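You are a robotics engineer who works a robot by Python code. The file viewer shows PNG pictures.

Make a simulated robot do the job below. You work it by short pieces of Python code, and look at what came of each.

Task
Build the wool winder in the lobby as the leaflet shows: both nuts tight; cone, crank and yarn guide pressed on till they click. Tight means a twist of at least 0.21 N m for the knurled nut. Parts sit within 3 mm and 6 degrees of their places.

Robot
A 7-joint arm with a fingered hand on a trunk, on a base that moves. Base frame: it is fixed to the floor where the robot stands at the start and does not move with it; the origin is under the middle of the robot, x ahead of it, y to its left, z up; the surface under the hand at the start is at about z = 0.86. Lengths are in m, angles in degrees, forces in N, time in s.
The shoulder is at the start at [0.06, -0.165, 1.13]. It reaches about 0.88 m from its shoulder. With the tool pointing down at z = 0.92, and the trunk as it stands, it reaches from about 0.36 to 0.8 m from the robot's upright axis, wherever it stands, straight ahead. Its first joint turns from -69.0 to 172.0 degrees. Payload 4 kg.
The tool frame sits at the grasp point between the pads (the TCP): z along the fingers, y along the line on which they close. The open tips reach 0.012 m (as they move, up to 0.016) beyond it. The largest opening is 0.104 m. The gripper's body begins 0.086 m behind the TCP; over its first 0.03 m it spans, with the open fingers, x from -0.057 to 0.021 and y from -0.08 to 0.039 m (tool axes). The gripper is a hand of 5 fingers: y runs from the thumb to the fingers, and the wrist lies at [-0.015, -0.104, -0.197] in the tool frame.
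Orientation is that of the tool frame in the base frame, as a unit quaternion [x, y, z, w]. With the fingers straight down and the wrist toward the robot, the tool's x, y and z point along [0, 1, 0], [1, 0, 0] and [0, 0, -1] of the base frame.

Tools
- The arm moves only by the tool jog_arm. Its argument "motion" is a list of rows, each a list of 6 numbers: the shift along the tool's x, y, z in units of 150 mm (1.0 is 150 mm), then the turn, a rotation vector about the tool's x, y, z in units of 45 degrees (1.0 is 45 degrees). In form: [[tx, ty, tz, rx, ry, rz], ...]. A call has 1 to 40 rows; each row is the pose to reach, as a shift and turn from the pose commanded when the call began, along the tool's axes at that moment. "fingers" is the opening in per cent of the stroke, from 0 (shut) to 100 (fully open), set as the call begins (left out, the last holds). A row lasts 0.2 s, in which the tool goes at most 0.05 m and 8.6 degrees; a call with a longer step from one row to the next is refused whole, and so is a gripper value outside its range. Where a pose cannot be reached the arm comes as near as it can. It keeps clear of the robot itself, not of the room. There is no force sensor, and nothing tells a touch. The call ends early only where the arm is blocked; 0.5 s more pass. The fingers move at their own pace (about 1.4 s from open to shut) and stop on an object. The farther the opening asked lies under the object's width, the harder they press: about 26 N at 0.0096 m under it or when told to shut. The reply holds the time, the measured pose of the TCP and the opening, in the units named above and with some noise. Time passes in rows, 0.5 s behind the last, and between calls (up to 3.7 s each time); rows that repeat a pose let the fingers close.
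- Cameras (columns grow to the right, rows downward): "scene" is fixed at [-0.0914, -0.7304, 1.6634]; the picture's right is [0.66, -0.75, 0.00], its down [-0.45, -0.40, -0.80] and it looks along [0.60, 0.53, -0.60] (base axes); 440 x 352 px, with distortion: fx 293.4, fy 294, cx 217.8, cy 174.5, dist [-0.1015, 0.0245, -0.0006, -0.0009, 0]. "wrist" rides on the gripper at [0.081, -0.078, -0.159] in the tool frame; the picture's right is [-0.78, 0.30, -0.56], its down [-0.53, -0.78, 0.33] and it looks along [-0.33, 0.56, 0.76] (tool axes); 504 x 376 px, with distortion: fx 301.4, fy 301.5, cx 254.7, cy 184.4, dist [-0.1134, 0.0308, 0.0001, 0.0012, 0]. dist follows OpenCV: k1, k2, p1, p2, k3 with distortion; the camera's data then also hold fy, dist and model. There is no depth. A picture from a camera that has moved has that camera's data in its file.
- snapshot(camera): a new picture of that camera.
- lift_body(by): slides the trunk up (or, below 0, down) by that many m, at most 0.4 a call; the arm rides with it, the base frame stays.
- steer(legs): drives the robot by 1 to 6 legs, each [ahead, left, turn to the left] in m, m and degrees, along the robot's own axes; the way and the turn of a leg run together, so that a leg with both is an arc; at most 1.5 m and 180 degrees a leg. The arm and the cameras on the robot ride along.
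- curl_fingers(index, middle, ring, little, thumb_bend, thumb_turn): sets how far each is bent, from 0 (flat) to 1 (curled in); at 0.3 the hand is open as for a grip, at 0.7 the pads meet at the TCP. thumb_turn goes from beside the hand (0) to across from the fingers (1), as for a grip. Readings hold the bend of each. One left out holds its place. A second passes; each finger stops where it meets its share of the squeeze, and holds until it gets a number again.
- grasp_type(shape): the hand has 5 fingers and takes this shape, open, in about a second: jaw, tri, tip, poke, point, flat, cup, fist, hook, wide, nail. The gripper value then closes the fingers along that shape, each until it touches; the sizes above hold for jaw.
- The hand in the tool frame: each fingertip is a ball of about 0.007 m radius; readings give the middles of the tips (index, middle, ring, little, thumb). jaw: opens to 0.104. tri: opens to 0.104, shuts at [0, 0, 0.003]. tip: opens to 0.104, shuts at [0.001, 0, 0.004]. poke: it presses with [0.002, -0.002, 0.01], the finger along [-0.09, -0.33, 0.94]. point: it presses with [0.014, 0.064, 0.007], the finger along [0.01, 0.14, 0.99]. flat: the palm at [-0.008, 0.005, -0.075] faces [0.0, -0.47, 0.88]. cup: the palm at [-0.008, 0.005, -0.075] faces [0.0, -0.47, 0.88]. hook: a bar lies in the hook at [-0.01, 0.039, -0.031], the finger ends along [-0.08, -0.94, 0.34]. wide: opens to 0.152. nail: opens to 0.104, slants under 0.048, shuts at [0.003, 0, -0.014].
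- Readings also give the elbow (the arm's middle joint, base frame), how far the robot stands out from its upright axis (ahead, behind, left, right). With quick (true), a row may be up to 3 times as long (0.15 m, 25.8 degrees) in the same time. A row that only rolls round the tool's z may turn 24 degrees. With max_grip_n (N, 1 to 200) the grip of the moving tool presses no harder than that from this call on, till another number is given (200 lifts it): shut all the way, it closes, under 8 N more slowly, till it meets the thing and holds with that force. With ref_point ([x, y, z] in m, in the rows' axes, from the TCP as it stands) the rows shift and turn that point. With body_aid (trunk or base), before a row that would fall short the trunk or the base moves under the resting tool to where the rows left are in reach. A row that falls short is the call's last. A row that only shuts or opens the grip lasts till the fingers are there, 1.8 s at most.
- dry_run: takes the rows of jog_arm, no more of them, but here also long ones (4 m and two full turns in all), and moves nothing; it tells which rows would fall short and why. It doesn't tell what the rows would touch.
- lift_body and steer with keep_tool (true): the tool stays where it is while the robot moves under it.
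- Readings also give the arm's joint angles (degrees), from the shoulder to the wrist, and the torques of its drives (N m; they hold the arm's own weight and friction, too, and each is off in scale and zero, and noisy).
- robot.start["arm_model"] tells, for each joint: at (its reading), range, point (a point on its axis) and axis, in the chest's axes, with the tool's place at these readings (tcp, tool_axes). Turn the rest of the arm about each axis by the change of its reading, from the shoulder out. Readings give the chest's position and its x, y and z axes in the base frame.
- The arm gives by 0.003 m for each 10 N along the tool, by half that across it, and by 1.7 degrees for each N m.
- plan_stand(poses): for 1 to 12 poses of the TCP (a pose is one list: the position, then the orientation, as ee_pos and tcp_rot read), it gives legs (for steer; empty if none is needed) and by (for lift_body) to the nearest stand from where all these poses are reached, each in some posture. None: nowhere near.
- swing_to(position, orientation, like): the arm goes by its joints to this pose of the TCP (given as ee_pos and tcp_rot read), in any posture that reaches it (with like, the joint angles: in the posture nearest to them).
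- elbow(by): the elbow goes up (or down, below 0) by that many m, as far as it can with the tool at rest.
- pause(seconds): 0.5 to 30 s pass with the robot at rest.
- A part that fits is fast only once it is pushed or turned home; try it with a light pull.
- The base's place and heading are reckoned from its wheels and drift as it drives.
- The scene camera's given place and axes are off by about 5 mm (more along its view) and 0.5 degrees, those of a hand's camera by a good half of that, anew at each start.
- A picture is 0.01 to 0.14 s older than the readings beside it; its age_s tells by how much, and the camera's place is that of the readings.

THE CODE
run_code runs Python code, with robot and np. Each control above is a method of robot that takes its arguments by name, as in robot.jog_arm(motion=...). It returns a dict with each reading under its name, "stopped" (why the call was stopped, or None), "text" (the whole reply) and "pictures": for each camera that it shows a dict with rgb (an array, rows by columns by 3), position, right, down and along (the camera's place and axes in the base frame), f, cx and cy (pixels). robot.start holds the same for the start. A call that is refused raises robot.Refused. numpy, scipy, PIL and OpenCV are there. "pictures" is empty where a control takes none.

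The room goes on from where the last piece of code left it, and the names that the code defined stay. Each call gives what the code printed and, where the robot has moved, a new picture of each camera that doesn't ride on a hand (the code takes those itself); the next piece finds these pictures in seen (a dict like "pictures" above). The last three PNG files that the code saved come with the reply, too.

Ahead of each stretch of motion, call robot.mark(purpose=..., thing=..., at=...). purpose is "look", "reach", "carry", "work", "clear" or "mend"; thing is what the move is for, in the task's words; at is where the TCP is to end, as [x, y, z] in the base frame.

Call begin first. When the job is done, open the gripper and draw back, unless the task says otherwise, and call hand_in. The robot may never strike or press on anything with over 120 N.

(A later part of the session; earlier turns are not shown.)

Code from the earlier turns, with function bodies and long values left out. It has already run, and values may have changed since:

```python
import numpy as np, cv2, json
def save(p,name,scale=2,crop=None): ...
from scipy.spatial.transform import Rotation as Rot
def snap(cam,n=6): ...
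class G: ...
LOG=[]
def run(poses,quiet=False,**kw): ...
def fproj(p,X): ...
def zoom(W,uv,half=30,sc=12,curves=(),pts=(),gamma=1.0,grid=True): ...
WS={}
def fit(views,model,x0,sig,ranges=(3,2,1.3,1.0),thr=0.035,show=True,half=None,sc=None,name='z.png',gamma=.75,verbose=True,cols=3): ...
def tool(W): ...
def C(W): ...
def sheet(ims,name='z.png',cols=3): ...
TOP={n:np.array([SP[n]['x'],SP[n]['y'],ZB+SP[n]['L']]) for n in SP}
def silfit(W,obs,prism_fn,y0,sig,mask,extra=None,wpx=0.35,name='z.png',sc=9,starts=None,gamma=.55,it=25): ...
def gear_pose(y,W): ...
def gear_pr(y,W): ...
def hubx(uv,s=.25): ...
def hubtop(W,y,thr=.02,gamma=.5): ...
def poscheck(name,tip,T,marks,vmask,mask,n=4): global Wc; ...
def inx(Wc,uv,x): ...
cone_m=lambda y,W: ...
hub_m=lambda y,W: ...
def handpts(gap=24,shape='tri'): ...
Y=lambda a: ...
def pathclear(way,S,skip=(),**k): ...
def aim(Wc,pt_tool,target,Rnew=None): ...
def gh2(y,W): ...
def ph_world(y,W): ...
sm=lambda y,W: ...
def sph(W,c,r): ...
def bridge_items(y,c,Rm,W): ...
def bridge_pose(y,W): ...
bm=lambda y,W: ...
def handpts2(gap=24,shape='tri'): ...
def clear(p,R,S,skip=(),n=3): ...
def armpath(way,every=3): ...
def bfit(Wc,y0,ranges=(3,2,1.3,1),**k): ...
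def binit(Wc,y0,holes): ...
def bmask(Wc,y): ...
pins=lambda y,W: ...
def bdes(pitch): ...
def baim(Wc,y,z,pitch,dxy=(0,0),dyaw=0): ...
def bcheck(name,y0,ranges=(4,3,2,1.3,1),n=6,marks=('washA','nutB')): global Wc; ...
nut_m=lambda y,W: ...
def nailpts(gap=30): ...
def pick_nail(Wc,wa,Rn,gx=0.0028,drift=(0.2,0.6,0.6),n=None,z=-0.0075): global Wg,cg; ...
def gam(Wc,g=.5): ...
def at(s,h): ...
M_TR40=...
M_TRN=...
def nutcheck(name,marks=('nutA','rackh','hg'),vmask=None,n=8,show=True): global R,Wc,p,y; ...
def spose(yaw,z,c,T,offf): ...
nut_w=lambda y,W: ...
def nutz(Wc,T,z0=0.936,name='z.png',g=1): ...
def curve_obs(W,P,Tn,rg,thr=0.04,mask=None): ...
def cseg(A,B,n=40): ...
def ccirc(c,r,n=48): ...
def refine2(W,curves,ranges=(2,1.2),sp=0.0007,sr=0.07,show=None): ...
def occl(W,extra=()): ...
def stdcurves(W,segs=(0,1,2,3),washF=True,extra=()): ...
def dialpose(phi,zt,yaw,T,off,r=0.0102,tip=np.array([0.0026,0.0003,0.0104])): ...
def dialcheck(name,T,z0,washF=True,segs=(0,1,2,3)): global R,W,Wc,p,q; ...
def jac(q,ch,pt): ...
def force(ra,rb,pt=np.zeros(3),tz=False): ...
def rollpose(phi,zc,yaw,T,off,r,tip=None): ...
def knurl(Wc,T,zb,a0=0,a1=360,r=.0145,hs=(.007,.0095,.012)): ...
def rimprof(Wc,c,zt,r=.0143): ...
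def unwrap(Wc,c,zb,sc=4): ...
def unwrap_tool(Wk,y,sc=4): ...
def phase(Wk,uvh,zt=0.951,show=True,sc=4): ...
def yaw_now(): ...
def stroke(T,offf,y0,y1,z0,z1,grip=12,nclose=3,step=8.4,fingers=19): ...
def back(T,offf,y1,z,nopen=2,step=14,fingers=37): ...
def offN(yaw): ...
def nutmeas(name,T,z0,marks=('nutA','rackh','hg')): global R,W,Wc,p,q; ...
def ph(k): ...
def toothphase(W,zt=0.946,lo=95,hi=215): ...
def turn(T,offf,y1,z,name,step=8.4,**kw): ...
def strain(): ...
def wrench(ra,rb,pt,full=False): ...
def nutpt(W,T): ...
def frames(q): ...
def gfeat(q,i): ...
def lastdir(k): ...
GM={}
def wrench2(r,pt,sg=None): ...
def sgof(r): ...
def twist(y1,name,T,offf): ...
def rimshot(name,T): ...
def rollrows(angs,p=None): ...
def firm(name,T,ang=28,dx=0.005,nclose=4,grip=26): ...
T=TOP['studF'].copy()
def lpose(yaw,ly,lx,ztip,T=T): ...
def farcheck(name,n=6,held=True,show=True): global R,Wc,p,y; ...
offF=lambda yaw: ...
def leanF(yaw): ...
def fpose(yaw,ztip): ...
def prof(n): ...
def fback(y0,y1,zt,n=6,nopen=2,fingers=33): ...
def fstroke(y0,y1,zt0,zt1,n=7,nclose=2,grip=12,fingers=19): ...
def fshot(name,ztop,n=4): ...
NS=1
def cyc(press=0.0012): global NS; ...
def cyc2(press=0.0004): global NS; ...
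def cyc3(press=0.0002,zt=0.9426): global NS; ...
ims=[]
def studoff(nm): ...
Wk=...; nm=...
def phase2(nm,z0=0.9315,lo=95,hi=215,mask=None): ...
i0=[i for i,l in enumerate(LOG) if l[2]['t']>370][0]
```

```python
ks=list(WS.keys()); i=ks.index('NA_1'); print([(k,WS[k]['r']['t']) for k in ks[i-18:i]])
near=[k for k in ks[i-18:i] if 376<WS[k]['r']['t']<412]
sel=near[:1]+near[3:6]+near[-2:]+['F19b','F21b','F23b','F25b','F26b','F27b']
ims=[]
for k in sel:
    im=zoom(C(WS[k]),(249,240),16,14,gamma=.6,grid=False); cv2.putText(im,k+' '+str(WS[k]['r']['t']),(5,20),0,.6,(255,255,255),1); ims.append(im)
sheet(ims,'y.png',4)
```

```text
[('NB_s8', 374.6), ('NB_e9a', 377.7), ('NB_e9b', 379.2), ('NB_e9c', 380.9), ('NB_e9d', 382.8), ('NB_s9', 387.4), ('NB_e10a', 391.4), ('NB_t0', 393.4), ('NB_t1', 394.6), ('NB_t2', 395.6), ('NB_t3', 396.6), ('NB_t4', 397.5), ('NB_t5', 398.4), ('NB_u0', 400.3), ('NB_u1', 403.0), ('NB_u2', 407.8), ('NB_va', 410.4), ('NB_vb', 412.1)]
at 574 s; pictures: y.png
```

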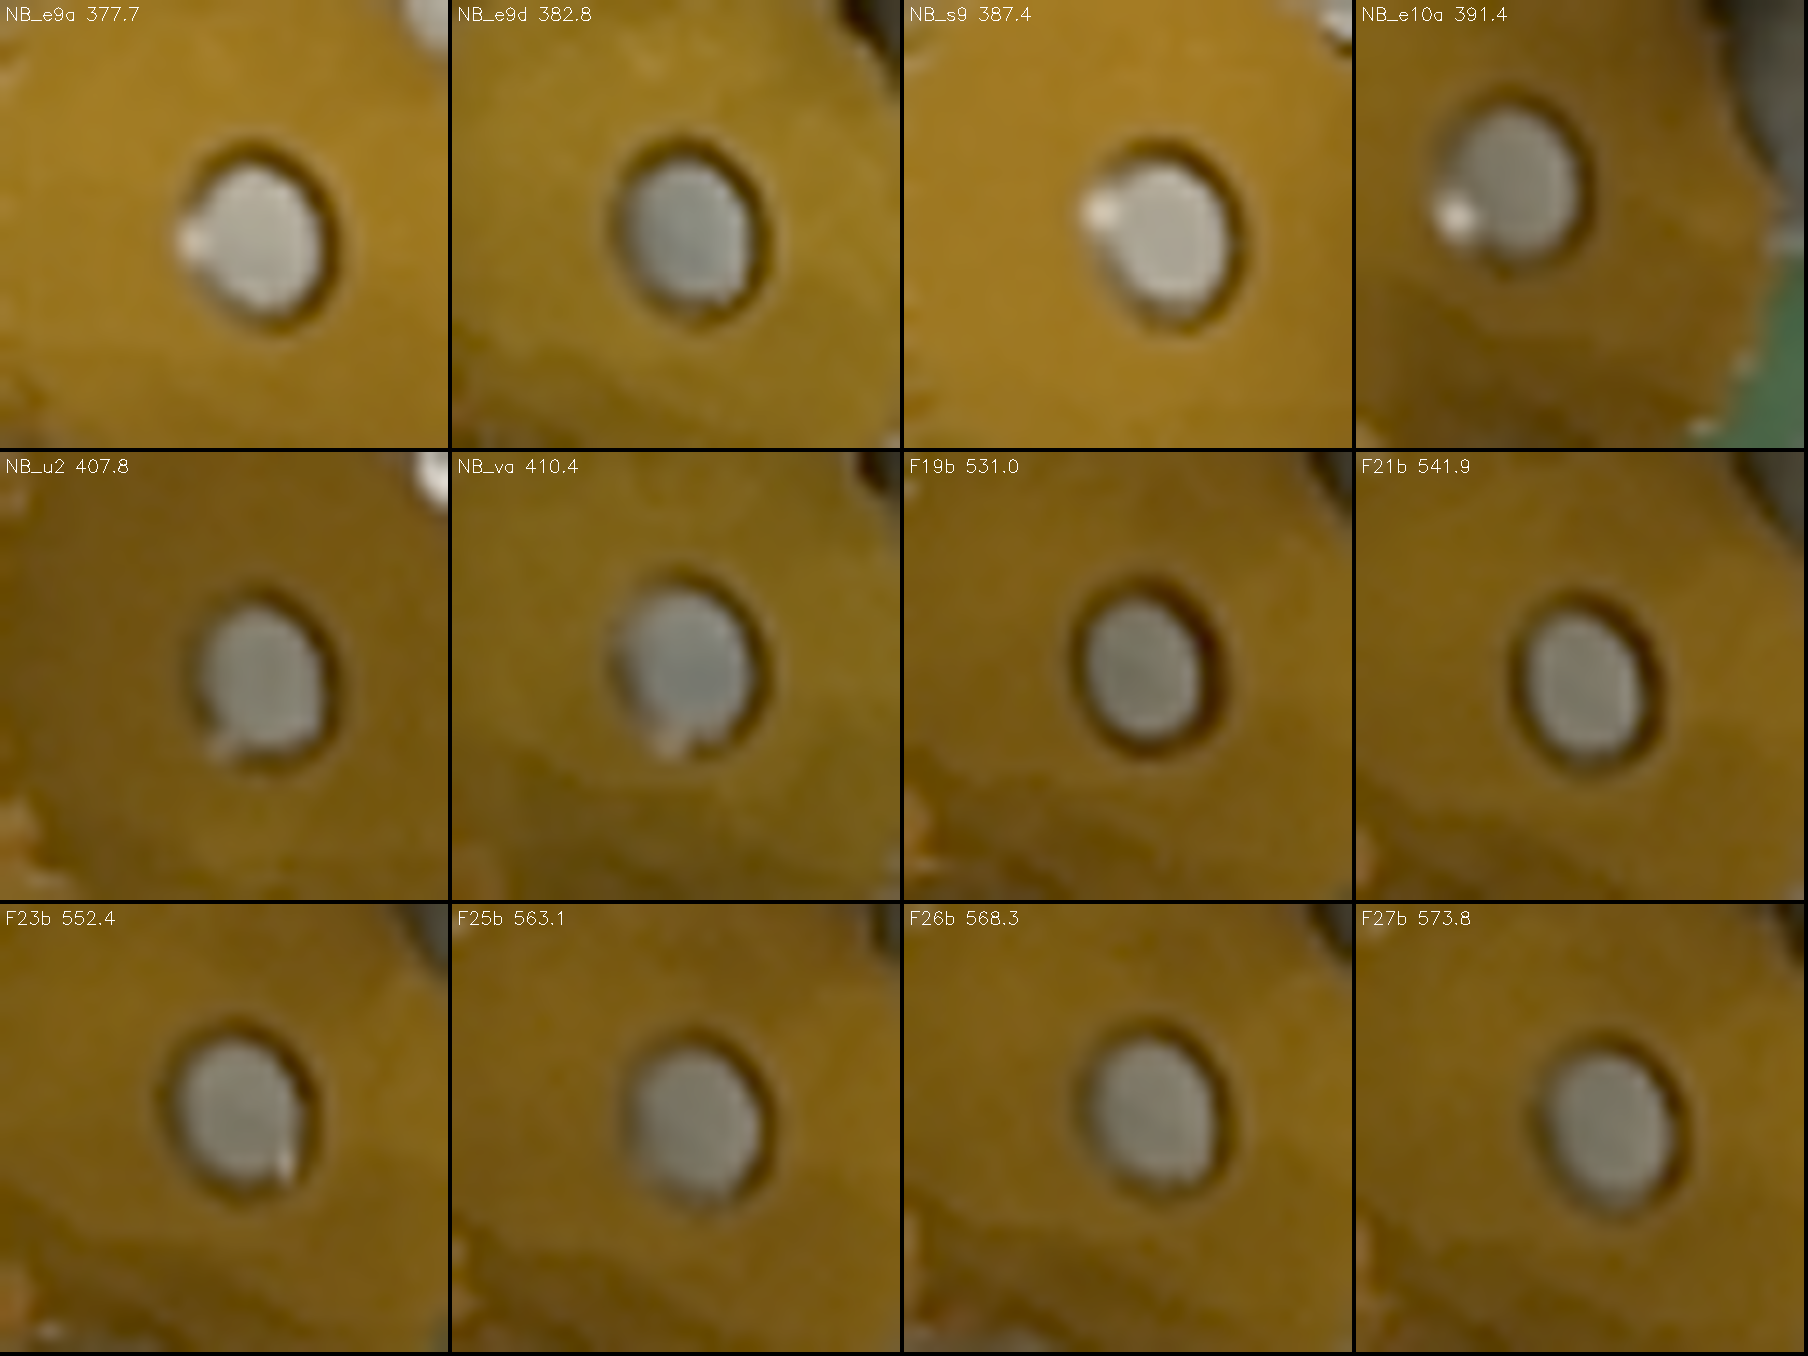

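```python
def vpose(yaw,zt): 
    p_,R_=lpose(yaw,0,0,zt); return (p_-np.array([-0.0004,0.0003,0.0017]),G.rfix.T@R_)
def sidephase(nm): return phase2(nm)
y0=yaw_now()
ps=[(G.p.copy(),G.R),vpose(y0,0.942)]+[vpose(y0+(34-y0)*s,0.942-0.0006*s) for s in prof(4)]
run(ps,fingers=34,quick=True,quiet=True)
ims=[fshot('FT0',0.9463)]; print(phase2('FT0'))
b=G.p.copy(); Rs=G.R; ps=[(b,Rs)]*3
for s in (.5,1):
    Rn=Rs@Rot.from_euler('z',28*s,degrees=True).as_matrix(); d=-Rn[:,0]*0.004*s; d[2]=0; ps.append((b+d,Rn))
r1=run(ps,fingers=0,max_grip_n=26,quick=True,quiet=True)
W1=snap('wrist',2); W1['tips']=np.array(r1['fingertips']); W1['cmd']=(G.p.copy(),G.R.copy()); W1['r']={k:v for k,v in r1.items() if k!='pictures'}; WS['FT1']=W1
run([(G.p.copy(),G.R),(b,G.R),(b,G.R)],fingers=34,quiet=True)
print((np.array(r1['fingertips'])[[0,1,4]]*1e3).round(1).tolist(),r1['finger_gap']); wrench2(r1,np.array([0.004,0,.004]))
ims.append(zoom(C(W1),(250,240),40,7,gamma=.6)); ims.append(fshot('FT2',0.9463)); print(phase2('FT1'),phase2('FT2')); wrench2(G.last,np.array([0,0,.004]))
sheet(ims,'y.png')
```

```text
tool [ 0.6033 -0.3831  0.9445] off mm [-1.75 -0.65  1.28] rot [-0.1   0.01  0.38]
   FT0 nut-T [-1.2 -0.2] in tool [0.6 1.3 2.7] phase [2.3 0.3] tips [[7.4, 24.9, 4.7], [-9.3, 24.9, 4.5], [-0.3, -26.1, 2.9]] gap 0.0349 strain -0.6
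([11.3, 1.7, 1.0, 5.9], array([-1.6, -0.1]))
[[8.7, 13.8, 4.5], [-9.0, 15.8, 3.9], [-6.2, -18.2, 1.2]] 0.0167
F [-3.6  7.1 -0.2] Mz 0.147 sd [0.83 0.42 0.89 0.07] res [-0.43  0.29  0.12 -0.19  0.09  0.03 -0.02]
tool [ 0.6056 -0.3838  0.9445] off mm [ 0.52 -1.34  1.28] rot [-0.04  0.18  0.24]
   FT2 nut-T [ 0.2 -0.8] in tool [1.3 0.1 2.7] phase [1.7 6. ] tips [[9.7, 25.6, 4.5], [-8.8, 25.3, 2.8], [-0.2, -24.7, 2.8]] gap 0.0358 strain 0.7
([5.3, 5.5, 10.6, 2.8], array([-2.2,  2. ])) ([3.3, 4.2, 14.3, 2.1], array([-0.6,  0.1]))
F [ 0.4 -0.5  1.3] Mz 0.007 sd [0.83 0.42 0.89 0.07] res [-0.02 -0.18  0.04 -0.24  0.07 -0.01 -0.01]
at 580 s; pictures: scene, y.png
```

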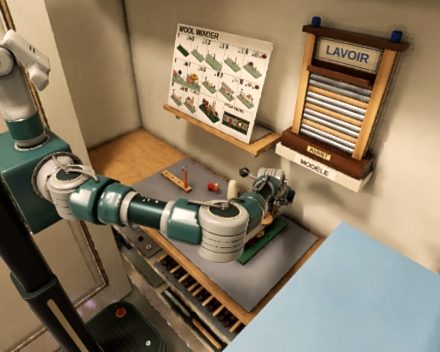

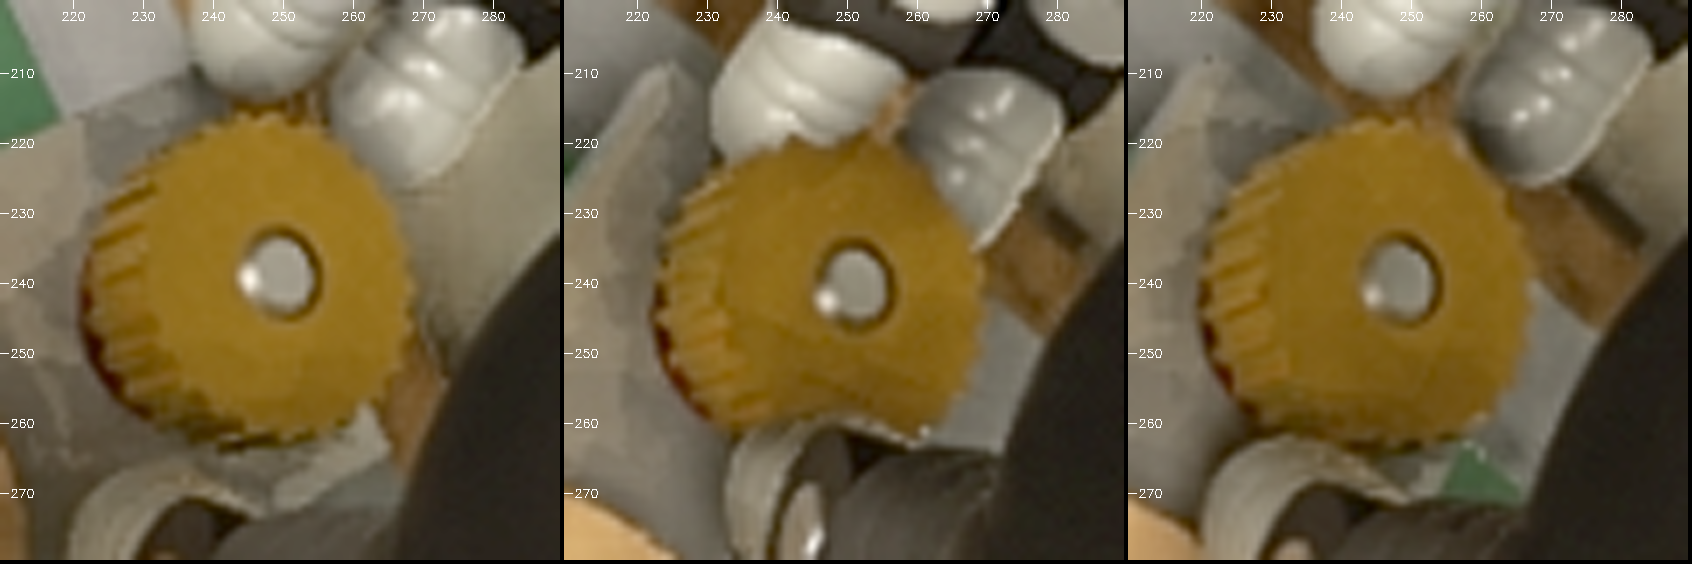

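```python
def wr(nm,Tt,prev=None):
    W=WS[nm]; pt,u_=nutpt(W,Tt); r=W['r']; R_=tool(C(W))[1]
    print(nm,r['t'],'nut in tool',(pt*1e3).round(1),(np.array(r['fingertips'])[[0,1,4]]*1e3).round(1).tolist(),r['joint torques'][4:],np.round(r['joint angles']))
    F=wrench2(r,pt); print('     F tool',(R_.T@F[:3]).round(1))
    if prev:
        dq=np.array(r['joint angles'])-np.array(WS[prev]['r']['joint angles']); sg=np.clip(dq/1.0,-1,1); wrench2(r,pt,sg)
TN=TOP['studN']
for nm,pv in (('NB_e9c','NB_e9b'),('NB_e9d','NB_e9c'),('NB_e10a','NB_s9'),('NB_t2','NB_t1'),('NB_t3','NB_t2'),('NB_u1','NB_u0'),('NB_va','NB_u2')): wr(nm,TN,pv)
for nm,pv in (('F21b','F21a'),('F22b','F22a'),('F24b','F24a'),('F26b','F26a'),('FT1','FT0')): wr(nm,T,pv)
Tk=T.copy(); T=TN.copy()
for nm in ('NB_s9','NB_t0','NB_u0','NB_u2','NB_vb'): print(nm,phase2(nm,z0=.931),np.round(toothphase(WS[nm]),1))
T=Tk
s=robot.snapshot(camera='wrist'); print([k for k in s])
print([(round(g[1],3),round(g[0][-1],3)) for g in GM])
```

```text
NB_e9c 380.9 nut in tool [-0.6  0.6  4. ] [[9.4, 14.6, 4.3], [-9.3, 17.4, 4.4], [-0.4, -20.2, 3.3]] [-0.73, -0.15, 0.02] [ 54.  91. -75. 131.  37. -71.  92.]
F [ 1.1 -0.2 -1.3] Mz 0.011 sd [0.72 0.44 0.97 0.06] res [-0.01 -0.63 -0.16  0.23 -0.09 -0.06  0.01]
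     F tool [0.5 0.9 1.3]
F [ 1.  -0.2 -1.2] Mz 0.01 sd [0.72 0.44 0.97 0.06] res [-0.08 -0.63 -0.16  0.25 -0.1  -0.06  0.01]
NB_e9d 382.8 nut in tool [0.3 0.5 3.5] [[8.3, 16.2, 5.5], [-9.3, 17.4, 4.4], [-0.7, -20.6, 3.3]] [0.28, -0.81, -0.11] [  61.   74.  -76.  123.   49. -108.  132.]
F [ 3.8 -0.9  0.6] Mz 0.028 sd [0.49 0.57 0.83 0.07] res [ 0.31  0.45 -0.01 -0.06  0.03  0.03 -0.  ]
     F tool [ 3.7  1.2 -0.6]
F [ 3.7 -1.   0.7] Mz 0.034 sd [0.49 0.56 0.82 0.07] res [ 0.27  0.43  0.02 -0.08  0.04  0.03 -0.  ]
NB_e10a 391.4 nut in tool [5.  0.2 4.2] [[9.0, 17.1, 3.8], [-10.0, 13.2, 2.0], [-4.1, -16.5, 1.5]] [0.58, 1.78, 0.47] [ 45. 100. -69. 125.  52. -36.  47.]
F [-1.5 -8.4  1. ] Mz 0.148 sd [0.97 0.41 1.16 0.07] res [ 0.54 -1.16  0.17  0.31 -0.09 -0.14  0.01]
     F tool [-8.4 -1.5 -0.9]
F [-1.4 -8.4  0.8] Mz 0.151 sd [0.97 0.41 1.15 0.07] res [ 0.58 -1.18  0.16  0.34 -0.1  -0.15  0.01]
NB_t2 395.6 nut in tool [-1.4  0.6  3.2] [[10.1, 12.3, 5.0], [-7.6, 15.7, 4.1], [-3.8, -20.0, 2.3]] [-0.55, -0.18, 0.1] [ 46.  98. -70. 128.  44. -46.  65.]
F [ 1.5  1.6 -0.9] Mz 0.169 sd [0.91 0.4  1.11 0.06] res [ 0.18  0.22 -0.22  0.16 -0.08  0.01  0.01]
     F tool [1.9 1.2 0.9]
F [ 1.4  1.6 -0.8] Mz 0.168 sd [0.91 0.4  1.11 0.06] res [ 0.11  0.22 -0.21  0.19 -0.09  0.01  0.02]
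NB_t3 396.6 nut in tool [-2.2  0.3  2.4] [[9.0, 12.1, 4.3], [-6.7, 17.8, 3.3], [0.7, -19.1, 2.0]] [-0.7, -1.13, 0.05] [ 47.  95. -70. 130.  39. -57.  79.]
F [ 4.1  3.7 -2.3] Mz 0.259 sd [0.82 0.41 1.04 0.06] res [ 0.32 -0.41 -0.21  0.25 -0.09 -0.05  0.01]
     F tool [5.  2.3 2.3]
F [ 4.   3.7 -2.2] Mz 0.258 sd [0.82 0.41 1.04 0.06] res [ 0.27 -0.41 -0.22  0.27 -0.1  -0.05  0.01]
NB_u1 403.0 nut in tool [-2.3  1.6  1.6] [[9.6, 13.1, 2.8], [-9.2, 17.1, 2.9], [-6.7, -17.8, 1.7]] [-0.57, -1.72, 0.07] [ 53.  79. -70. 127.  42. -99. 118.]
F [ 4.5  3.5 -2.2] Mz 0.237 sd [0.54 0.54 0.85 0.07] res [-0.27  0.33  0.02  0.11 -0.02  0.02  0.01]
     F tool [ 5.4 -1.7  2.2]
F [ 4.5  3.5 -2.1] Mz 0.241 sd [0.54 0.54 0.85 0.07] res [-0.32  0.32  0.05  0.09 -0.01  0.02  0.  ]
NB_va 410.4 nut in tool [0.8 1.1 3.4] [[9.4, 15.6, 4.2], [-9.4, 16.1, 2.8], [-3.1, -18.1, 1.4]] [0.05, -1.82, -0.01] [ 51.  80. -68. 128.  41. -98. 117.]
F [ 6.9  2.  -2.5] Mz 0.266 sd [0.55 0.53 0.86 0.07] res [ 0.64  0.54 -0.04 -0.16  0.07  0.04 -0.01]
     F tool [7.1 0.7 2.5]
F [ 6.8  2.  -2.3] Mz 0.27 sd [0.55 0.53 0.86 0.07] res [ 0.61  0.53 -0.02 -0.17  0.07  0.04 -0.01]
F21b 541.9 nut in tool [-0.3  1.3  5.8] [[8.7, 16.3, 3.9], [-7.5, 16.1, 4.8], [-0.2, -20.8, 2.5]] [-0.17, 0.47, 0.02] [  92.   67. -109.   92.   59.  -47.   54.]
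F [ 1.9 -0.8 -1.8] Mz -0.019 sd [0.87 0.4  0.89 0.07] res [-0.26  0.52  0.1  -0.1   0.05  0.04 -0.01]
     F tool [-0.4  2.   1.8]
F [ 1.8 -0.9 -1.8] Mz -0.018 sd [0.86 0.4  0.89 0.07] res [-0.32  0.54  0.12 -0.07  0.04  0.04 -0.01]
F22b 547.1 nut in tool [0.2 1.9 6. ] [[9.2, 16.6, 2.9], [-8.0, 17.3, 3.8], [-0.8, -18.4, 2.4]] [-0.12, 0.7, 0.12] [  94.   67. -112.   91.   59.  -45.   55.]
F [-0.3 -1.7 -0.5] Mz 0.057 sd [0.88 0.4  0.92 0.07] res [-0.32 -0.62  0.26 -0.33  0.08 -0.04 -0.02]
     F tool [-1.7  0.1  0.5]
F [-0.3 -1.7 -0.5] Mz 0.06 sd [0.88 0.4  0.91 0.07] res [-0.38 -0.63  0.28 -0.29  0.07 -0.04 -0.02]
F24b 557.6 nut in tool [1.7 1.4 4.6] [[9.0, 18.2, 3.9], [-8.8, 16.0, 3.8], [0.0, -19.8, 2.4]] [-0.13, 1.0, 0.2] [  93.   67. -110.   91.   60.  -46.   54.]
F [-2.1 -2.3  0.5] Mz 0.086 sd [0.88 0.4  0.91 0.07] res [-0.1  -0.33  0.12 -0.22  0.06 -0.02 -0.01]
     F tool [-2.7 -1.5 -0.5]
F [-2.1 -2.3  0.5] Mz 0.088 sd [0.88 0.4  0.91 0.07] res [-0.16 -0.33  0.14 -0.19  0.05 -0.02 -0.01]
F26b 568.3 nut in tool [-1.3  3.1  6.2] [[8.4, 17.3, 3.0], [-8.4, 17.5, 3.8], [0.0, -17.8, 3.0]] [-0.34, 0.72, 0.17] [  92.   67. -111.   91.   59.  -45.   55.]
F [-1.3 -1.  -0.7] Mz 0.118 sd [0.89 0.4  0.92 0.07] res [-0.19 -0.72  0.19 -0.19  0.03 -0.05 -0.01]
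     F tool [-1.3 -1.1  0.7]
F [-1.3 -1.  -0.7] Mz 0.121 sd [0.89 0.4  0.92 0.07] res [-0.25 -0.72  0.21 -0.16  0.02 -0.06 -0.01]
FT1 578.3 nut in tool [-0.3  0.5  2.3] [[8.7, 13.8, 4.5], [-9.0, 15.8, 3.9], [-6.2, -18.2, 1.2]] [-1.23, 0.8, -0.1] [  89.   69. -105.   86.   81.  -37.   16.]
F [-3.6  7.1 -0.2] Mz 0.148 sd [0.84 0.43 0.89 0.07] res [-0.42  0.29  0.12 -0.19  0.09  0.03 -0.02]
     F tool [ 7.5 -2.7  0.2]
F [-3.5  7.1 -0.2] Mz 0.15 sd [0.84 0.42 0.89 0.07] res [-0.48  0.3   0.15 -0.15  0.08  0.02 -0.01]
NB_s9 ([1.8, 8.1, 12.1, 5.5], array([0.1, 0.8])) [0.9 8.5]
NB_t0 ([5.0, 3.6, 1.8, 3.2], array([1.6, 1.2])) [4.8 3.6]
NB_u0 ([2.9, 18.4, 3.9, 2.6], array([-0.4,  0.3])) [ 4.7 15.8]
NB_u2 ([13.2, 17.9, 12.0, 2.5], array([-0.5,  1.4])) [13.2 15.6]
NB_vb ([14.9, 6.8, 11.5, 0.5], array([ 1.6, -0.2])) [13.  14.1]
['stopped', 'text', 'taken', 'pictures']
Traceback (most recent call last):
  File "code334", line 14, in <module>
    print([(round(g[1],3),round(g[0][-1],3)) for g in GM])
                  ~^^^
TypeError: 'int' object is not subscriptable
at 580 s; pictures: none, as the robot has not moved
```

```python
def ffirm(tag,y0=35,ang=28,dx=0.005,nclose=4,zt=0.9412,nrow=2):
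    global ims
    ya=yaw_now(); run([vpose(ya+(y0-ya)*s,zt) for s in (0.35,0.8,1)],quick=True,quiet=True)
    ims.append(fshot(tag+'0',0.9463)); print(phase2(tag+'0'))
    b=G.p.copy(); Rs=G.R; ps=[(b,Rs)]*nclose
    for s in np.arange(1,nrow+1)/nrow:
        Rn=Rs@Rot.from_euler('z',ang*s,degrees=True).as_matrix(); d=-Rn[:,0]*dx*s; d[2]=0; ps.append((b+d,Rn))
    r1=run(ps,fingers=0,max_grip_n=26,quick=True,quiet=True)
    W1=snap('wrist',2); W1['tips']=np.array(r1['fingertips']); W1['cmd']=(G.p.copy(),G.R.copy()); W1['r']={k:v for k,v in r1.items() if k!='pictures'}; WS[tag+'1']=W1
    run([(G.p.copy(),G.R),(b,G.R),(b,G.R)],fingers=34,quiet=True)
    wr(tag+'1',T)
    ims.append(zoom(C(W1),(250,240),40,7,gamma=.6)); ims.append(fshot(tag+'2',0.9463)); print(phase2(tag+'1'),phase2(tag+'2')); wrench2(G.last,np.array([0,0,.004]))
ims=[]; ffirm('FU'); sheet(ims,'y.png')
```

```text
tool [ 0.6033 -0.3831  0.9455] off mm [-1.75 -0.62  2.49] rot [-0.03 -0.27 -0.05]
   FU0 nut-T [-0.1 -0.3] in tool [-0.2  2.2  3.7] phase [7.7 1.1] tips [[9.7, 25.6, 4.5], [-8.8, 25.3, 2.8], [-0.5, -26.8, 2.7]] gap 0.0363 strain 1.0
([5.4, 1.3, 11.0, 5.2], array([-1.6, -0.5]))
FU1 583.9 nut in tool [0.7 1.3 2.1] [[9.7, 15.3, 4.4], [-8.5, 15.5, 3.0], [-5.3, -17.1, 1.6]] [-1.3, 0.9, -0.13] [  90.   69. -106.   85.   83.  -37.   14.]
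F [-3.4  6.9 -1. ] Mz 0.072 sd [0.84 0.43 0.9  0.07] res [-0.28  0.07  0.12  0.04 -0.02 -0.    0.  ]
     F tool [ 7.3 -2.5  1.1]
tool [ 0.6047 -0.383   0.9459] off mm [-0.32 -0.58  2.86] rot [-0.11 -0.08 -0.06]
   FU2 nut-T [0.1 0.2] in tool [1.4 0.9 4.1] phase [13.2  3.5] tips [[8.5, 25.3, 5.0], [-9.9, 25.8, 4.6], [0.4, -24.4, 3.2]] gap 0.0337 strain -1.1
([14.8, 7.9, 13.2, 2.2], array([-0.7,  0.5])) ([2.8, 3.4, 13.8, 2.1], array([-0.4,  0.6]))
F [ 1.7 -0.8  0.8] Mz -0.071 sd [0.85 0.43 0.9  0.07] res [ 0.1  -0.56  0.04 -0.38  0.1  -0.03 -0.02]
at 586 s; pictures: scene, y.png
```

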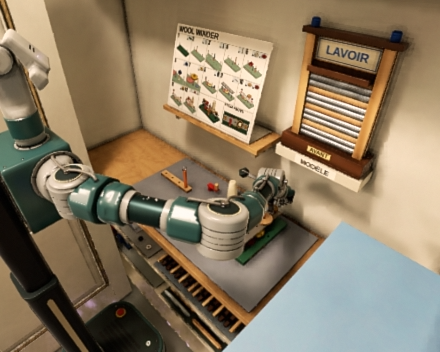

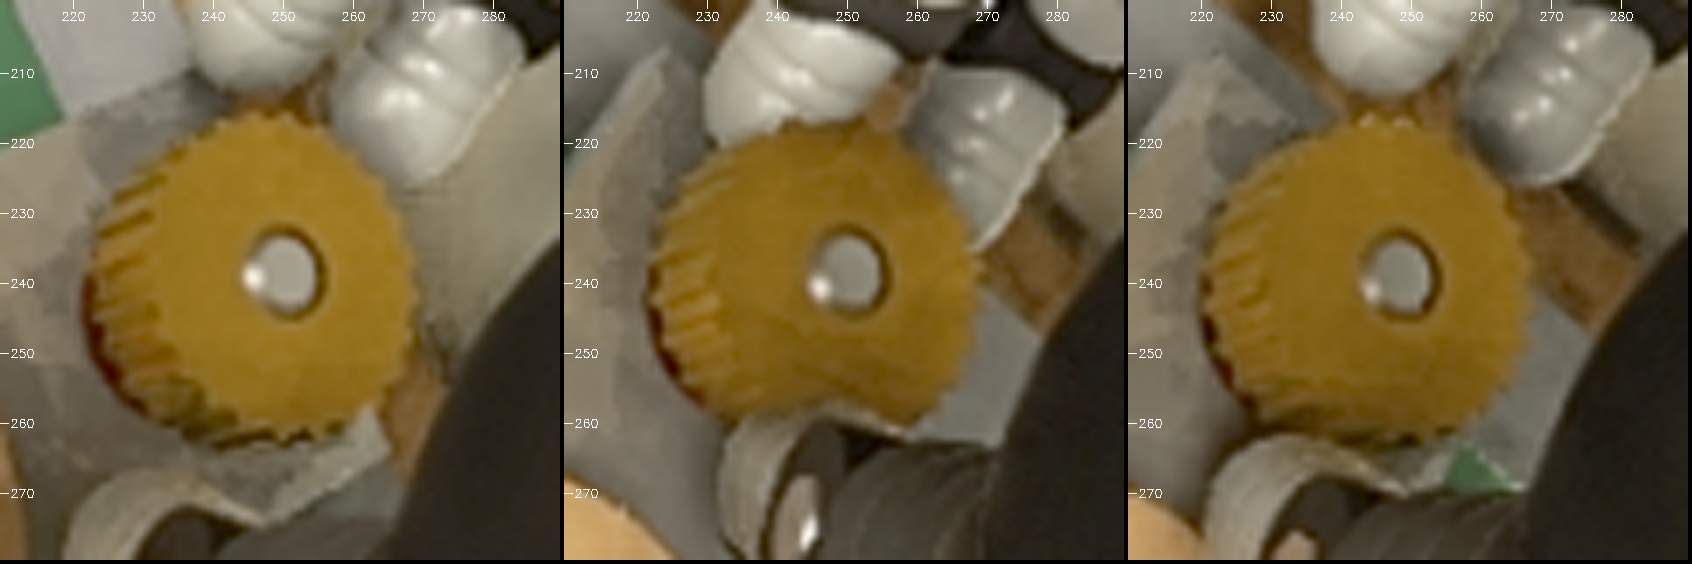

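```python
def radial(nm):
    """outer edge of the dark ring (the hole) and edge of the stud's flat end, along the camera's horizontal look direction"""
    Wk=C(WS[nm]); g=cv2.GaussianBlur(Wk['rgb'].astype(np.float32),(0,0),0.01)
    sub=g[228:252,238:262]; bl=sub[...,2]/(sub[...,0]+5); w=np.clip((bl-0.35)/0.35,0,1); yy,xx=np.mgrid[228:252,238:262]
    c=np.array([(w*xx).sum(),(w*yy).sum()])/w.sum()
    out=[];ang=np.radians(np.arange(-110,75,5.)); rr=np.arange(1,11,.05)
    Pe=[];Ph=[]
    for a in ang:
        u=(c[0]+rr*np.cos(a)).astype(np.float32); v=(c[1]+rr*np.sin(a)).astype(np.float32)
        s=cv2.remap(g,u[None],v[None],cv2.INTER_CUBIC)[0]
        b=s[:,2]; i=np.argmax(b<(b[:20].mean()+b[-30:].mean())/2); Pe.append(rr[i])
        r_=s[:,0]; ref=r_[-40:].mean(); dark=np.clip(1-r_/ref,0,1)*(rr>rr[i]-1); out.append(dark.sum()*.05)
    return c.round(2),np.round(np.mean(Pe),2),np.round(np.mean(out),3),np.round(np.mean(out[14:27]),3)
for nm in ['NB_s8','NB_e9a','NB_e9b','NB_e9c','NB_e9d','NB_s9','NB_e10a','NB_t0','NB_t2','NB_u0','NB_u2','NB_va','NB_vb','F19b','F20b','F21b','F22b','F23b','F24b','F25b','F26b','F27b','FT0','FT1','FT2','FU0','FU1','FU2']: print(nm,radial(nm))
ims=[]
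for k in ['NB_s9','NB_t0','NB_u0','NB_vb','FT0','FT2','FU0','FU2']:
    im=zoom(C(WS[k]),(249,240),16,14,gamma=.6,grid=False); cv2.putText(im,k+' '+str(WS[k]['r']['t']),(5,20),0,.6,(255,255,255),1); ims.append(im)
sheet(ims,'y.png',4)
```

```text
NB_s8 (array([251.17, 239.16]), np.float64(4.57), np.float32(1.101), np.float32(1.051))
NB_e9a (array([250.78, 240.59]), np.float64(4.64), np.float32(1.017), np.float32(1.08))
NB_e9b (array([249.59, 241.  ]), np.float64(4.49), np.float32(1.077), np.float32(1.18))
NB_e9c (array([250.58, 240.87]), np.float64(4.28), np.float32(0.727), np.float32(0.955))
NB_e9d (array([249.68, 240.08]), np.float64(4.43), np.float32(1.021), np.float32(1.078))
NB_s9 (array([250.96, 240.16]), np.float64(4.68), np.float32(0.958), np.float32(0.863))
NB_e10a (array([244.31, 236.99]), np.float64(4.34), np.float32(0.693), np.float32(0.791))
NB_t0 (array([249.25, 240.52]), np.float64(4.66), np.float32(1.04), np.float32(1.063))
NB_t2 (array([252.08, 241.15]), np.float64(4.39), np.float32(0.775), np.float32(0.899))
NB_u0 (array([251.73, 239.51]), np.float64(4.61), np.float32(0.736), np.float32(0.882))
NB_u2 (array([251.52, 239.96]), np.float64(4.4), np.float32(0.751), np.float32(0.871))
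NB_va (array([249.43, 238.77]), np.float64(4.61), np.float32(0.844), np.float32(1.043))
NB_vb (array([252.52, 239.9 ]), np.float64(4.29), np.float32(0.978), np.float32(0.957))
F19b (array([249.78, 239.13]), np.float64(4.14), np.float32(1.229), np.float32(1.52))
F20b (array([250.05, 238.41]), np.float64(4.28), np.float32(1.079), np.float32(1.368))
F21b (array([248.94, 240.26]), np.float64(4.23), np.float32(1.077), np.float32(1.261))
F22b (array([248.42, 239.  ]), np.float64(4.25), np.float32(0.934), np.float32(1.096))
F23b (array([249.83, 238.29]), np.float64(4.41), np.float32(0.71), np.float32(0.944))
F24b (array([247.44, 238.08]), np.float64(4.28), np.float32(0.748), np.float32(0.943))
F25b (array([250.24, 239.14]), np.float64(4.43), np.float32(0.731), np.float32(0.824))
F26b (array([250.64, 238.32]), np.float64(4.36), np.float32(0.767), np.float32(0.948))
F27b (array([250.82, 239.34]), np.float64(4.37), np.float32(0.767), np.float32(0.915))
FT0 (array([249.19, 238.7 ]), np.float64(4.91), np.float32(0.956), np.float32(0.958))
FT1 (array([250.83, 240.41]), np.float64(4.78), np.float32(0.906), np.float32(0.99))
FT2 (array([248.41, 239.68]), np.float64(4.81), np.float32(0.938), np.float32(0.933))
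FU0 (array([249.81, 238.53]), np.float64(4.86), np.float32(0.968), np.float32(0.999))
FU1 (array([249.88, 238.55]), np.float64(4.91), np.float32(0.871), np.float32(1.006))
FU2 (array([248.32, 239.09]), np.float64(4.68), np.float32(1.023), np.float32(1.045))
at 586 s; pictures: y.png
```

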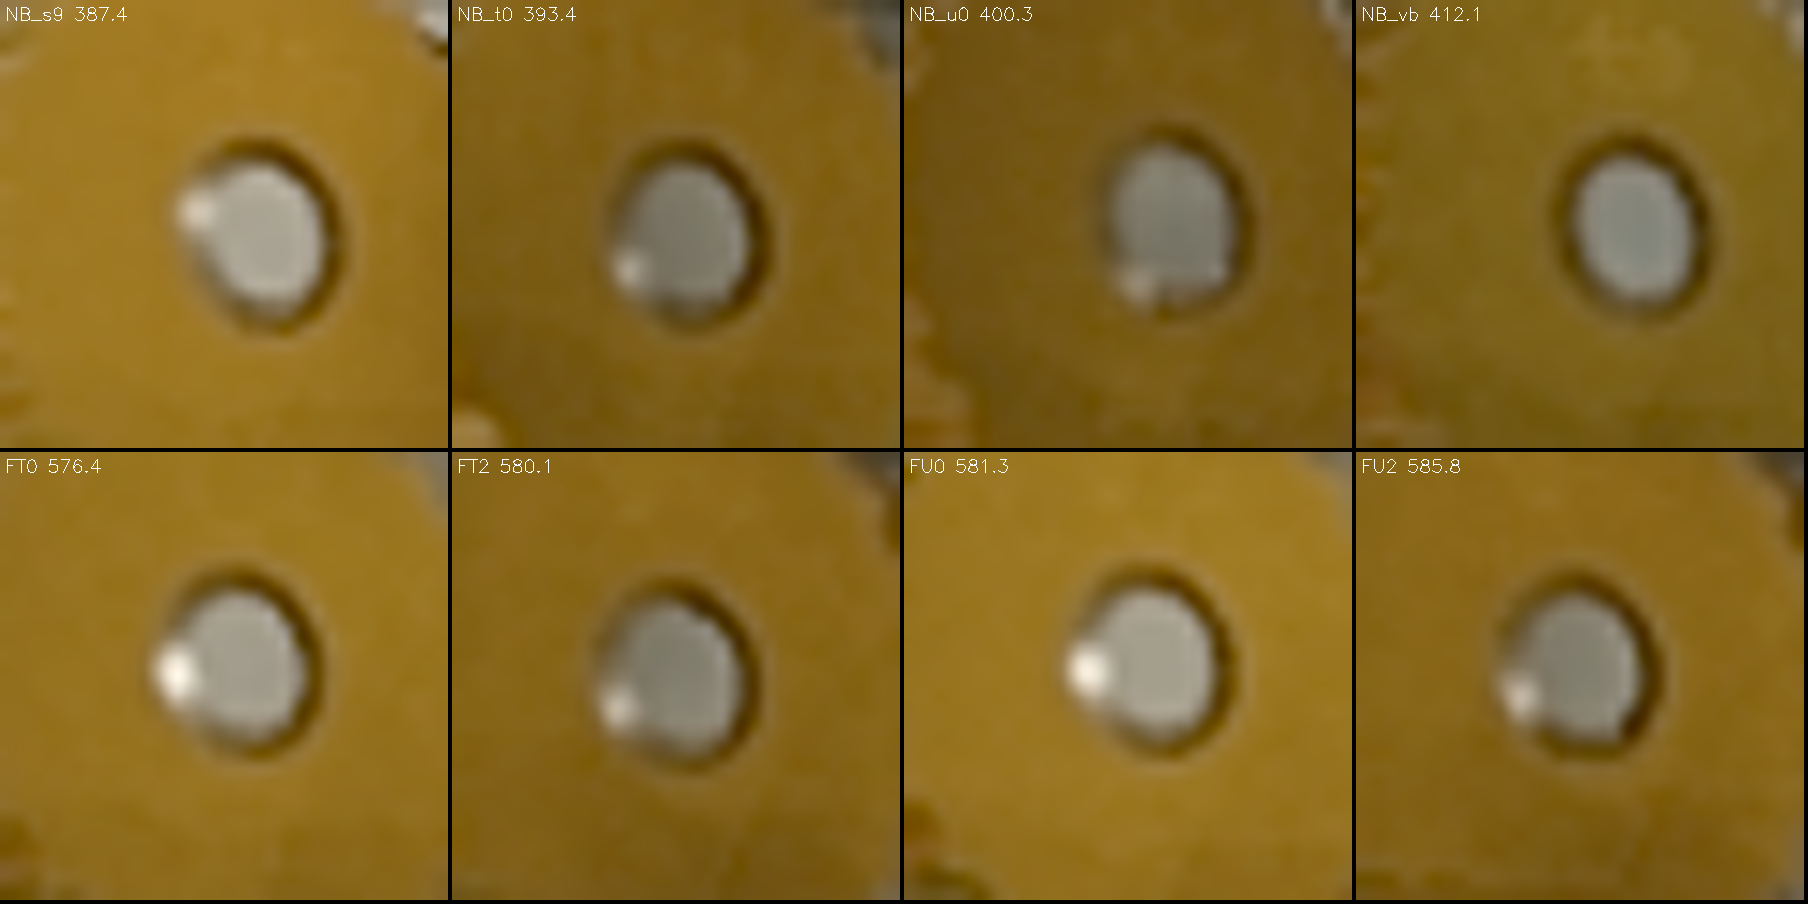

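```python
def vpose(yaw,zt): 
    p_,R_=lpose(yaw,0,0,zt); return (p_-np.array([-0.0006,-0.0002,0.0018]),G.rfix.T@R_)
def qshot(nm,n=2):
    W1=snap('wrist',n); r1=G.last; W1['tips']=np.array(r1['fingertips']); W1['cmd']=(G.p.copy(),G.R.copy()); W1['r']={k:v for k,v in r1.items() if k!='pictures'}; WS[nm]=W1
ya=yaw_now(); run([vpose(ya+(36-ya)*s,z) for s,z in ((0.35,.9414),(0.8,.941),(1,.9402))],quick=True,quiet=True); qshot('FV0',4)
b=G.p.copy(); Rs=G.R; rl=lambda a:(b,Rs@Rot.from_euler('z',a,degrees=True).as_matrix())
run([rl(0)]*3+[rl(7.5)],fingers=0,max_grip_n=26,quiet=True); qshot('FV1')
run([rl(15)],quiet=True); qshot('FV2')
run([rl(22.5)],quiet=True); qshot('FV3')
run([(G.p.copy(),G.R),(b+[0,0,.001],G.R),(b+[0,0,.001],G.R)],fingers=34,quiet=True); qshot('FV4',4)
ims=[]
for k in range(5):
    wr(f'FV{k}',T); print('     ',phase2(f'FV{k}')); ims.append(zoom(C(WS[f'FV{k}']),(248,240),36,8,gamma=.6))
sheet(ims,'y.png')
```

```text
FV0 587.0 nut in tool [-1.7  1.6  4.7] [[8.5, 25.3, 5.0], [-9.9, 25.8, 4.6], [0.3, -26.2, 3.0]] [0.26, 0.62, 0.05] [ 83.  66. -97.  73. 116. -45. -42.]
F [-0.4 -0.1  1.1] Mz 0.046 sd [0.63 0.45 0.77 0.07] res [ 0.08  0.54 -0.09  0.33 -0.02  0.04  0.  ]
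     F tool [ 0.2 -0.4 -1.1]
      ([2.4, 1.7, 12.4, 6.0], array([-0.3, -0.5]))
FV1 588.7 nut in tool [-1.6  0.   1.6] [[9.1, 13.0, 4.4], [-7.8, 17.5, 4.4], [-0.3, -17.6, 3.6]] [-0.28, 1.4, -0.03] [  84.   67. -100.   77.  109.  -41.  -30.]
F [-3.4  3.2  0.4] Mz 0.122 sd [0.68 0.45 0.8  0.07] res [ 0.06  0.16 -0.1  -0.07  0.06  0.02 -0.01]
     F tool [ 4.4 -1.5 -0.4]
      ([3.3, 3.2, 11.7, 6.0], array([-1.8,  0.1]))
FV2 589.4 nut in tool [-2.1  0.9  1.2] [[10.2, 12.2, 4.1], [-7.8, 17.5, 4.4], [-2.0, -17.6, 2.7]] [-0.6, 1.16, 0.01] [  88.   68. -105.   80.  101.  -37.  -15.]
F [-2.6  4.   0.8] Mz 0.177 sd [0.75 0.45 0.86 0.07] res [ 0.53  0.5  -0.32  0.32 -0.03  0.05  0.01]
     F tool [ 4.7 -0.9 -0.8]
      ([8.9, 3.2, 12.8, 4.0], array([-2. ,  1.4]))
FV3 590.1 nut in tool [-1.   1.2  0.6] [[11.0, 13.0, 4.1], [-11.3, 15.2, 3.1], [-2.1, -18.2, 2.7]] [-0.49, 0.97, 0.15] [  90.   68. -107.   83.   92.  -35.    1.]
F [-1.9  2.8  0.2] Mz 0.263 sd [0.81 0.44 0.89 0.07] res [ 0.37  0.46 -0.23  0.34 -0.07  0.04  0.01]
     F tool [ 3.2 -1.1 -0.2]
      ([11.3, 4.1, 5.5, 1.6], array([-0.9,  0.9]))
FV4 591.8 nut in tool [ 0.5 -0.2  2.7] [[7.9, 25.0, 3.9], [-9.4, 24.9, 4.1], [-0.1, -25.0, 2.7]] [0.14, 0.61, 0.06] [  90.   68. -107.   83.   91.  -36.    1.]
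F [ 0.9 -0.5  0. ] Mz 0.024 sd [0.8  0.44 0.88 0.07] res [ 0.01  0.36 -0.08  0.04  0.03  0.03 -0.01]
     F tool [-0.7  0.8 -0. ]
      ([4.0, 2.1, 13.6, 3.3], array([-3.1,  0.6]))
at 592 s; pictures: scene, y.png
```

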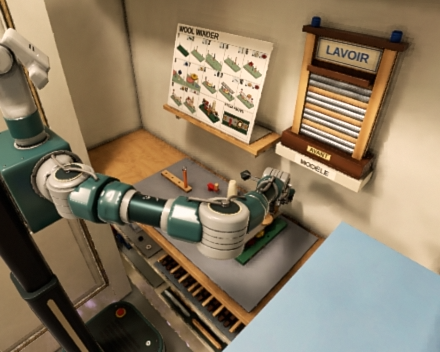

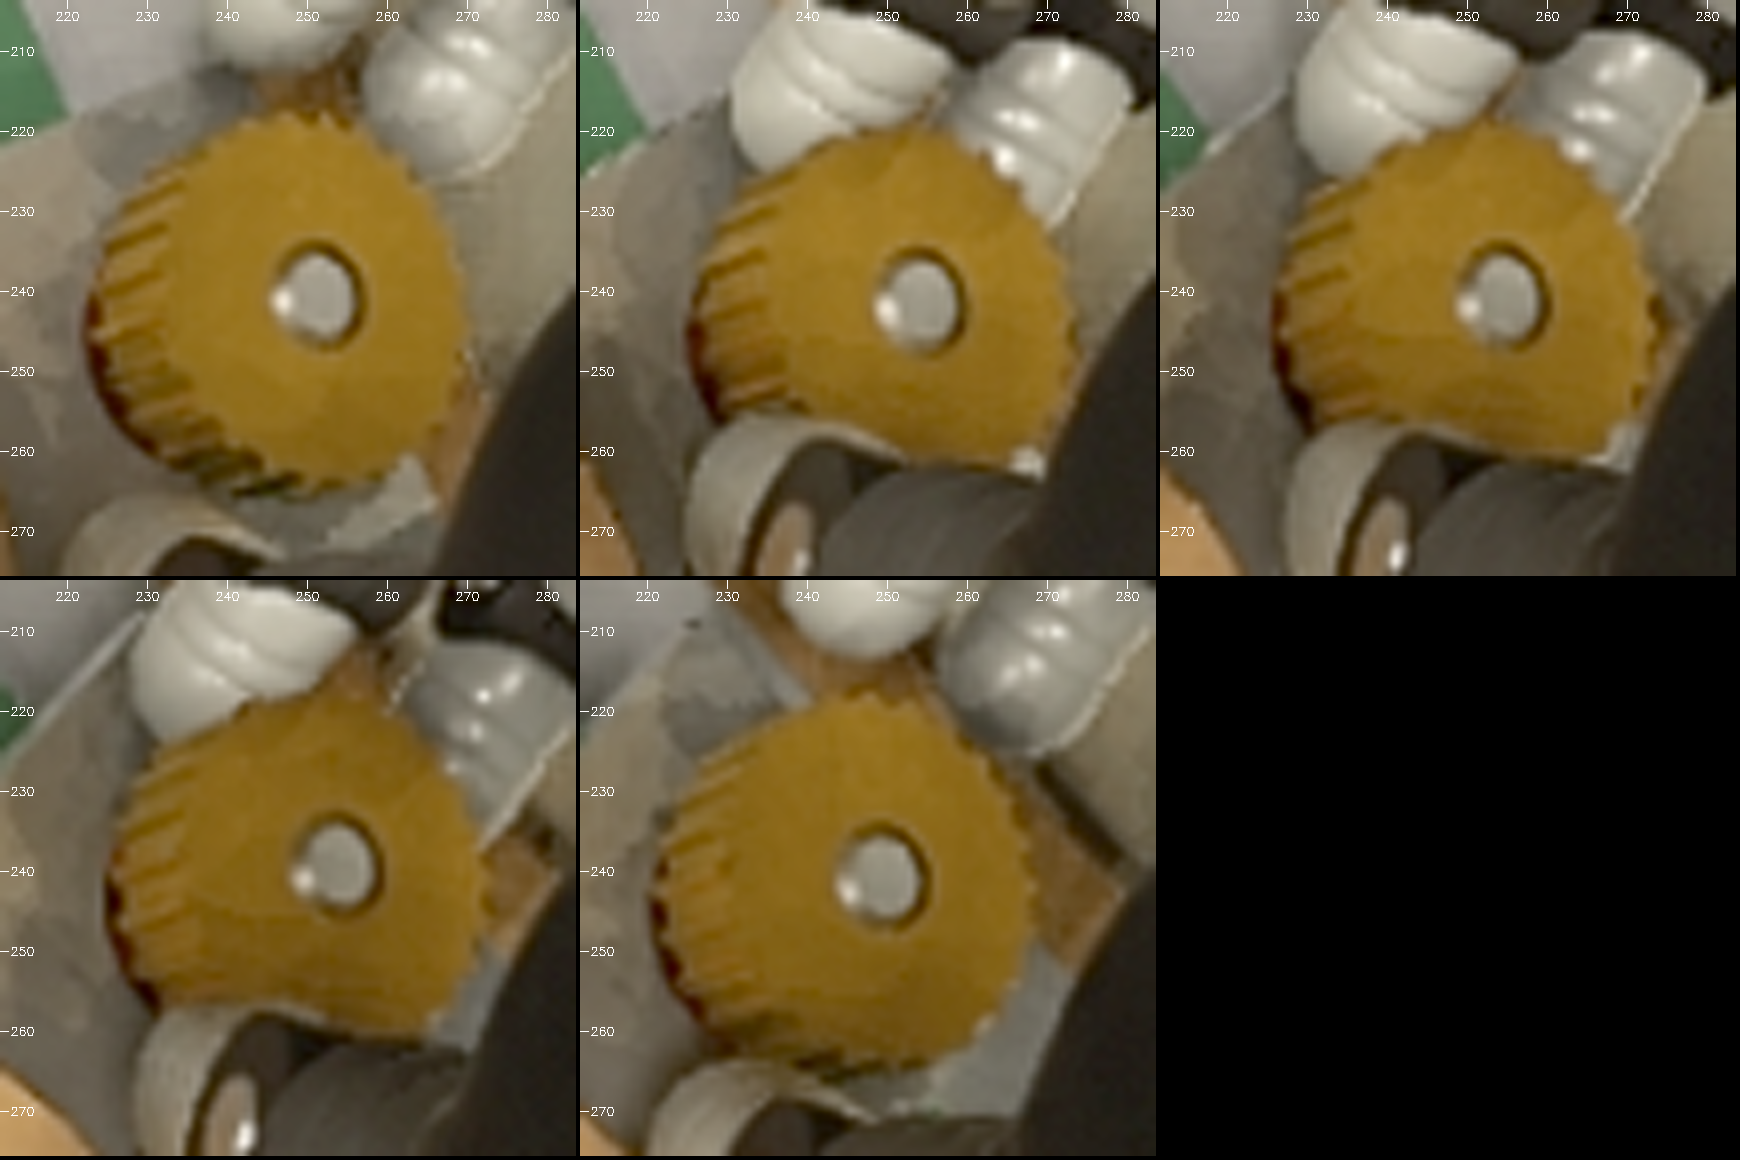

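```python
b=G.p-np.array([0,0,.0008]); Rs=G.R; rl=lambda a:(b,Rs@Rot.from_euler('z',a,degrees=True).as_matrix())
run([(G.p.copy(),Rs),rl(0),rl(0),rl(7),rl(14),rl(20)],fingers=0,max_grip_n=26,quiet=True); qshot('FW1')
run([rl(27)],quiet=True); qshot('FW2')
run([(G.p.copy(),G.R),(b+[0,0,.0012],G.R),(b+[0,0,.002],G.R)],fingers=34,quiet=True); qshot('FW3',4)
ims=[zoom(C(WS['FV4']),(248,240),36,8,gamma=.6)]
for k in (1,2,3):
    wr(f'FW{k}',T); print('     ',phase2(f'FW{k}'),np.round(toothphase(WS[f'FW{k}']),1)); ims.append(zoom(C(WS[f'FW{k}']),(248,240),36,8,gamma=.6))
sheet(ims,'y.png',2); save(WS['FW3'],'w.png',3)
```

```text
FW1 594.1 nut in tool [-1.9  1.   2.9] [[9.1, 13.5, 2.5], [-9.8, 15.2, 4.5], [-5.6, -17.9, 2.4]] [-0.27, 0.07, 0.1] [  91.   68. -109.   90.   65.  -41.   42.]
F [ 1.7  1.7 -0.8] Mz 0.201 sd [0.91 0.41 0.93 0.07] res [-0.1   0.22  0.06 -0.29  0.12  0.03 -0.02]
     F tool [1.9 1.5 0.8]
      ([7.8, 4.4, 1.7, 2.2], array([-0.9,  0.7])) [10.3  7.1]
FW2 594.8 nut in tool [2.4 1.2 2.3] [[9.9, 16.5, 4.1], [-8.9, 14.2, 3.8], [-3.0, -17.7, 1.8]] [0.26, 0.82, 0.26] [  92.   67. -111.   91.   59.  -44.   54.]
F [ 0.6 -3.7  0.2] Mz 0.171 sd [0.91 0.41 0.93 0.07] res [-0.93  0.14  0.43 -0.1   0.03 -0.01 -0.01]
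     F tool [-3.5  1.4 -0.2]
      ([10.1, 5.7, 8.0, 3.4], array([-0.3,  1.5])) [10.2  5.5]
FW3 596.7 nut in tool [-0.5  1.2  4.3] [[9.1, 25.0, 3.7], [-8.4, 24.6, 4.2], [1.2, -25.1, 2.9]] [-0.16, 0.07, 0.0] [  93.   67. -111.   91.   59.  -45.   54.]
F [ 2.2 -0.3  0.8] Mz 0.019 sd [0.89 0.4  0.92 0.07] res [ 0.21 -0.33 -0.07  0.01 -0.02 -0.02  0.  ]
     F tool [ 0.2  2.2 -0.8]
      ([10.7, 10.0, 8.2, 4.7], array([ 0.4, -0.1])) [10.9  9.7]
at 597 s; pictures: scene, y.png, w.png
```

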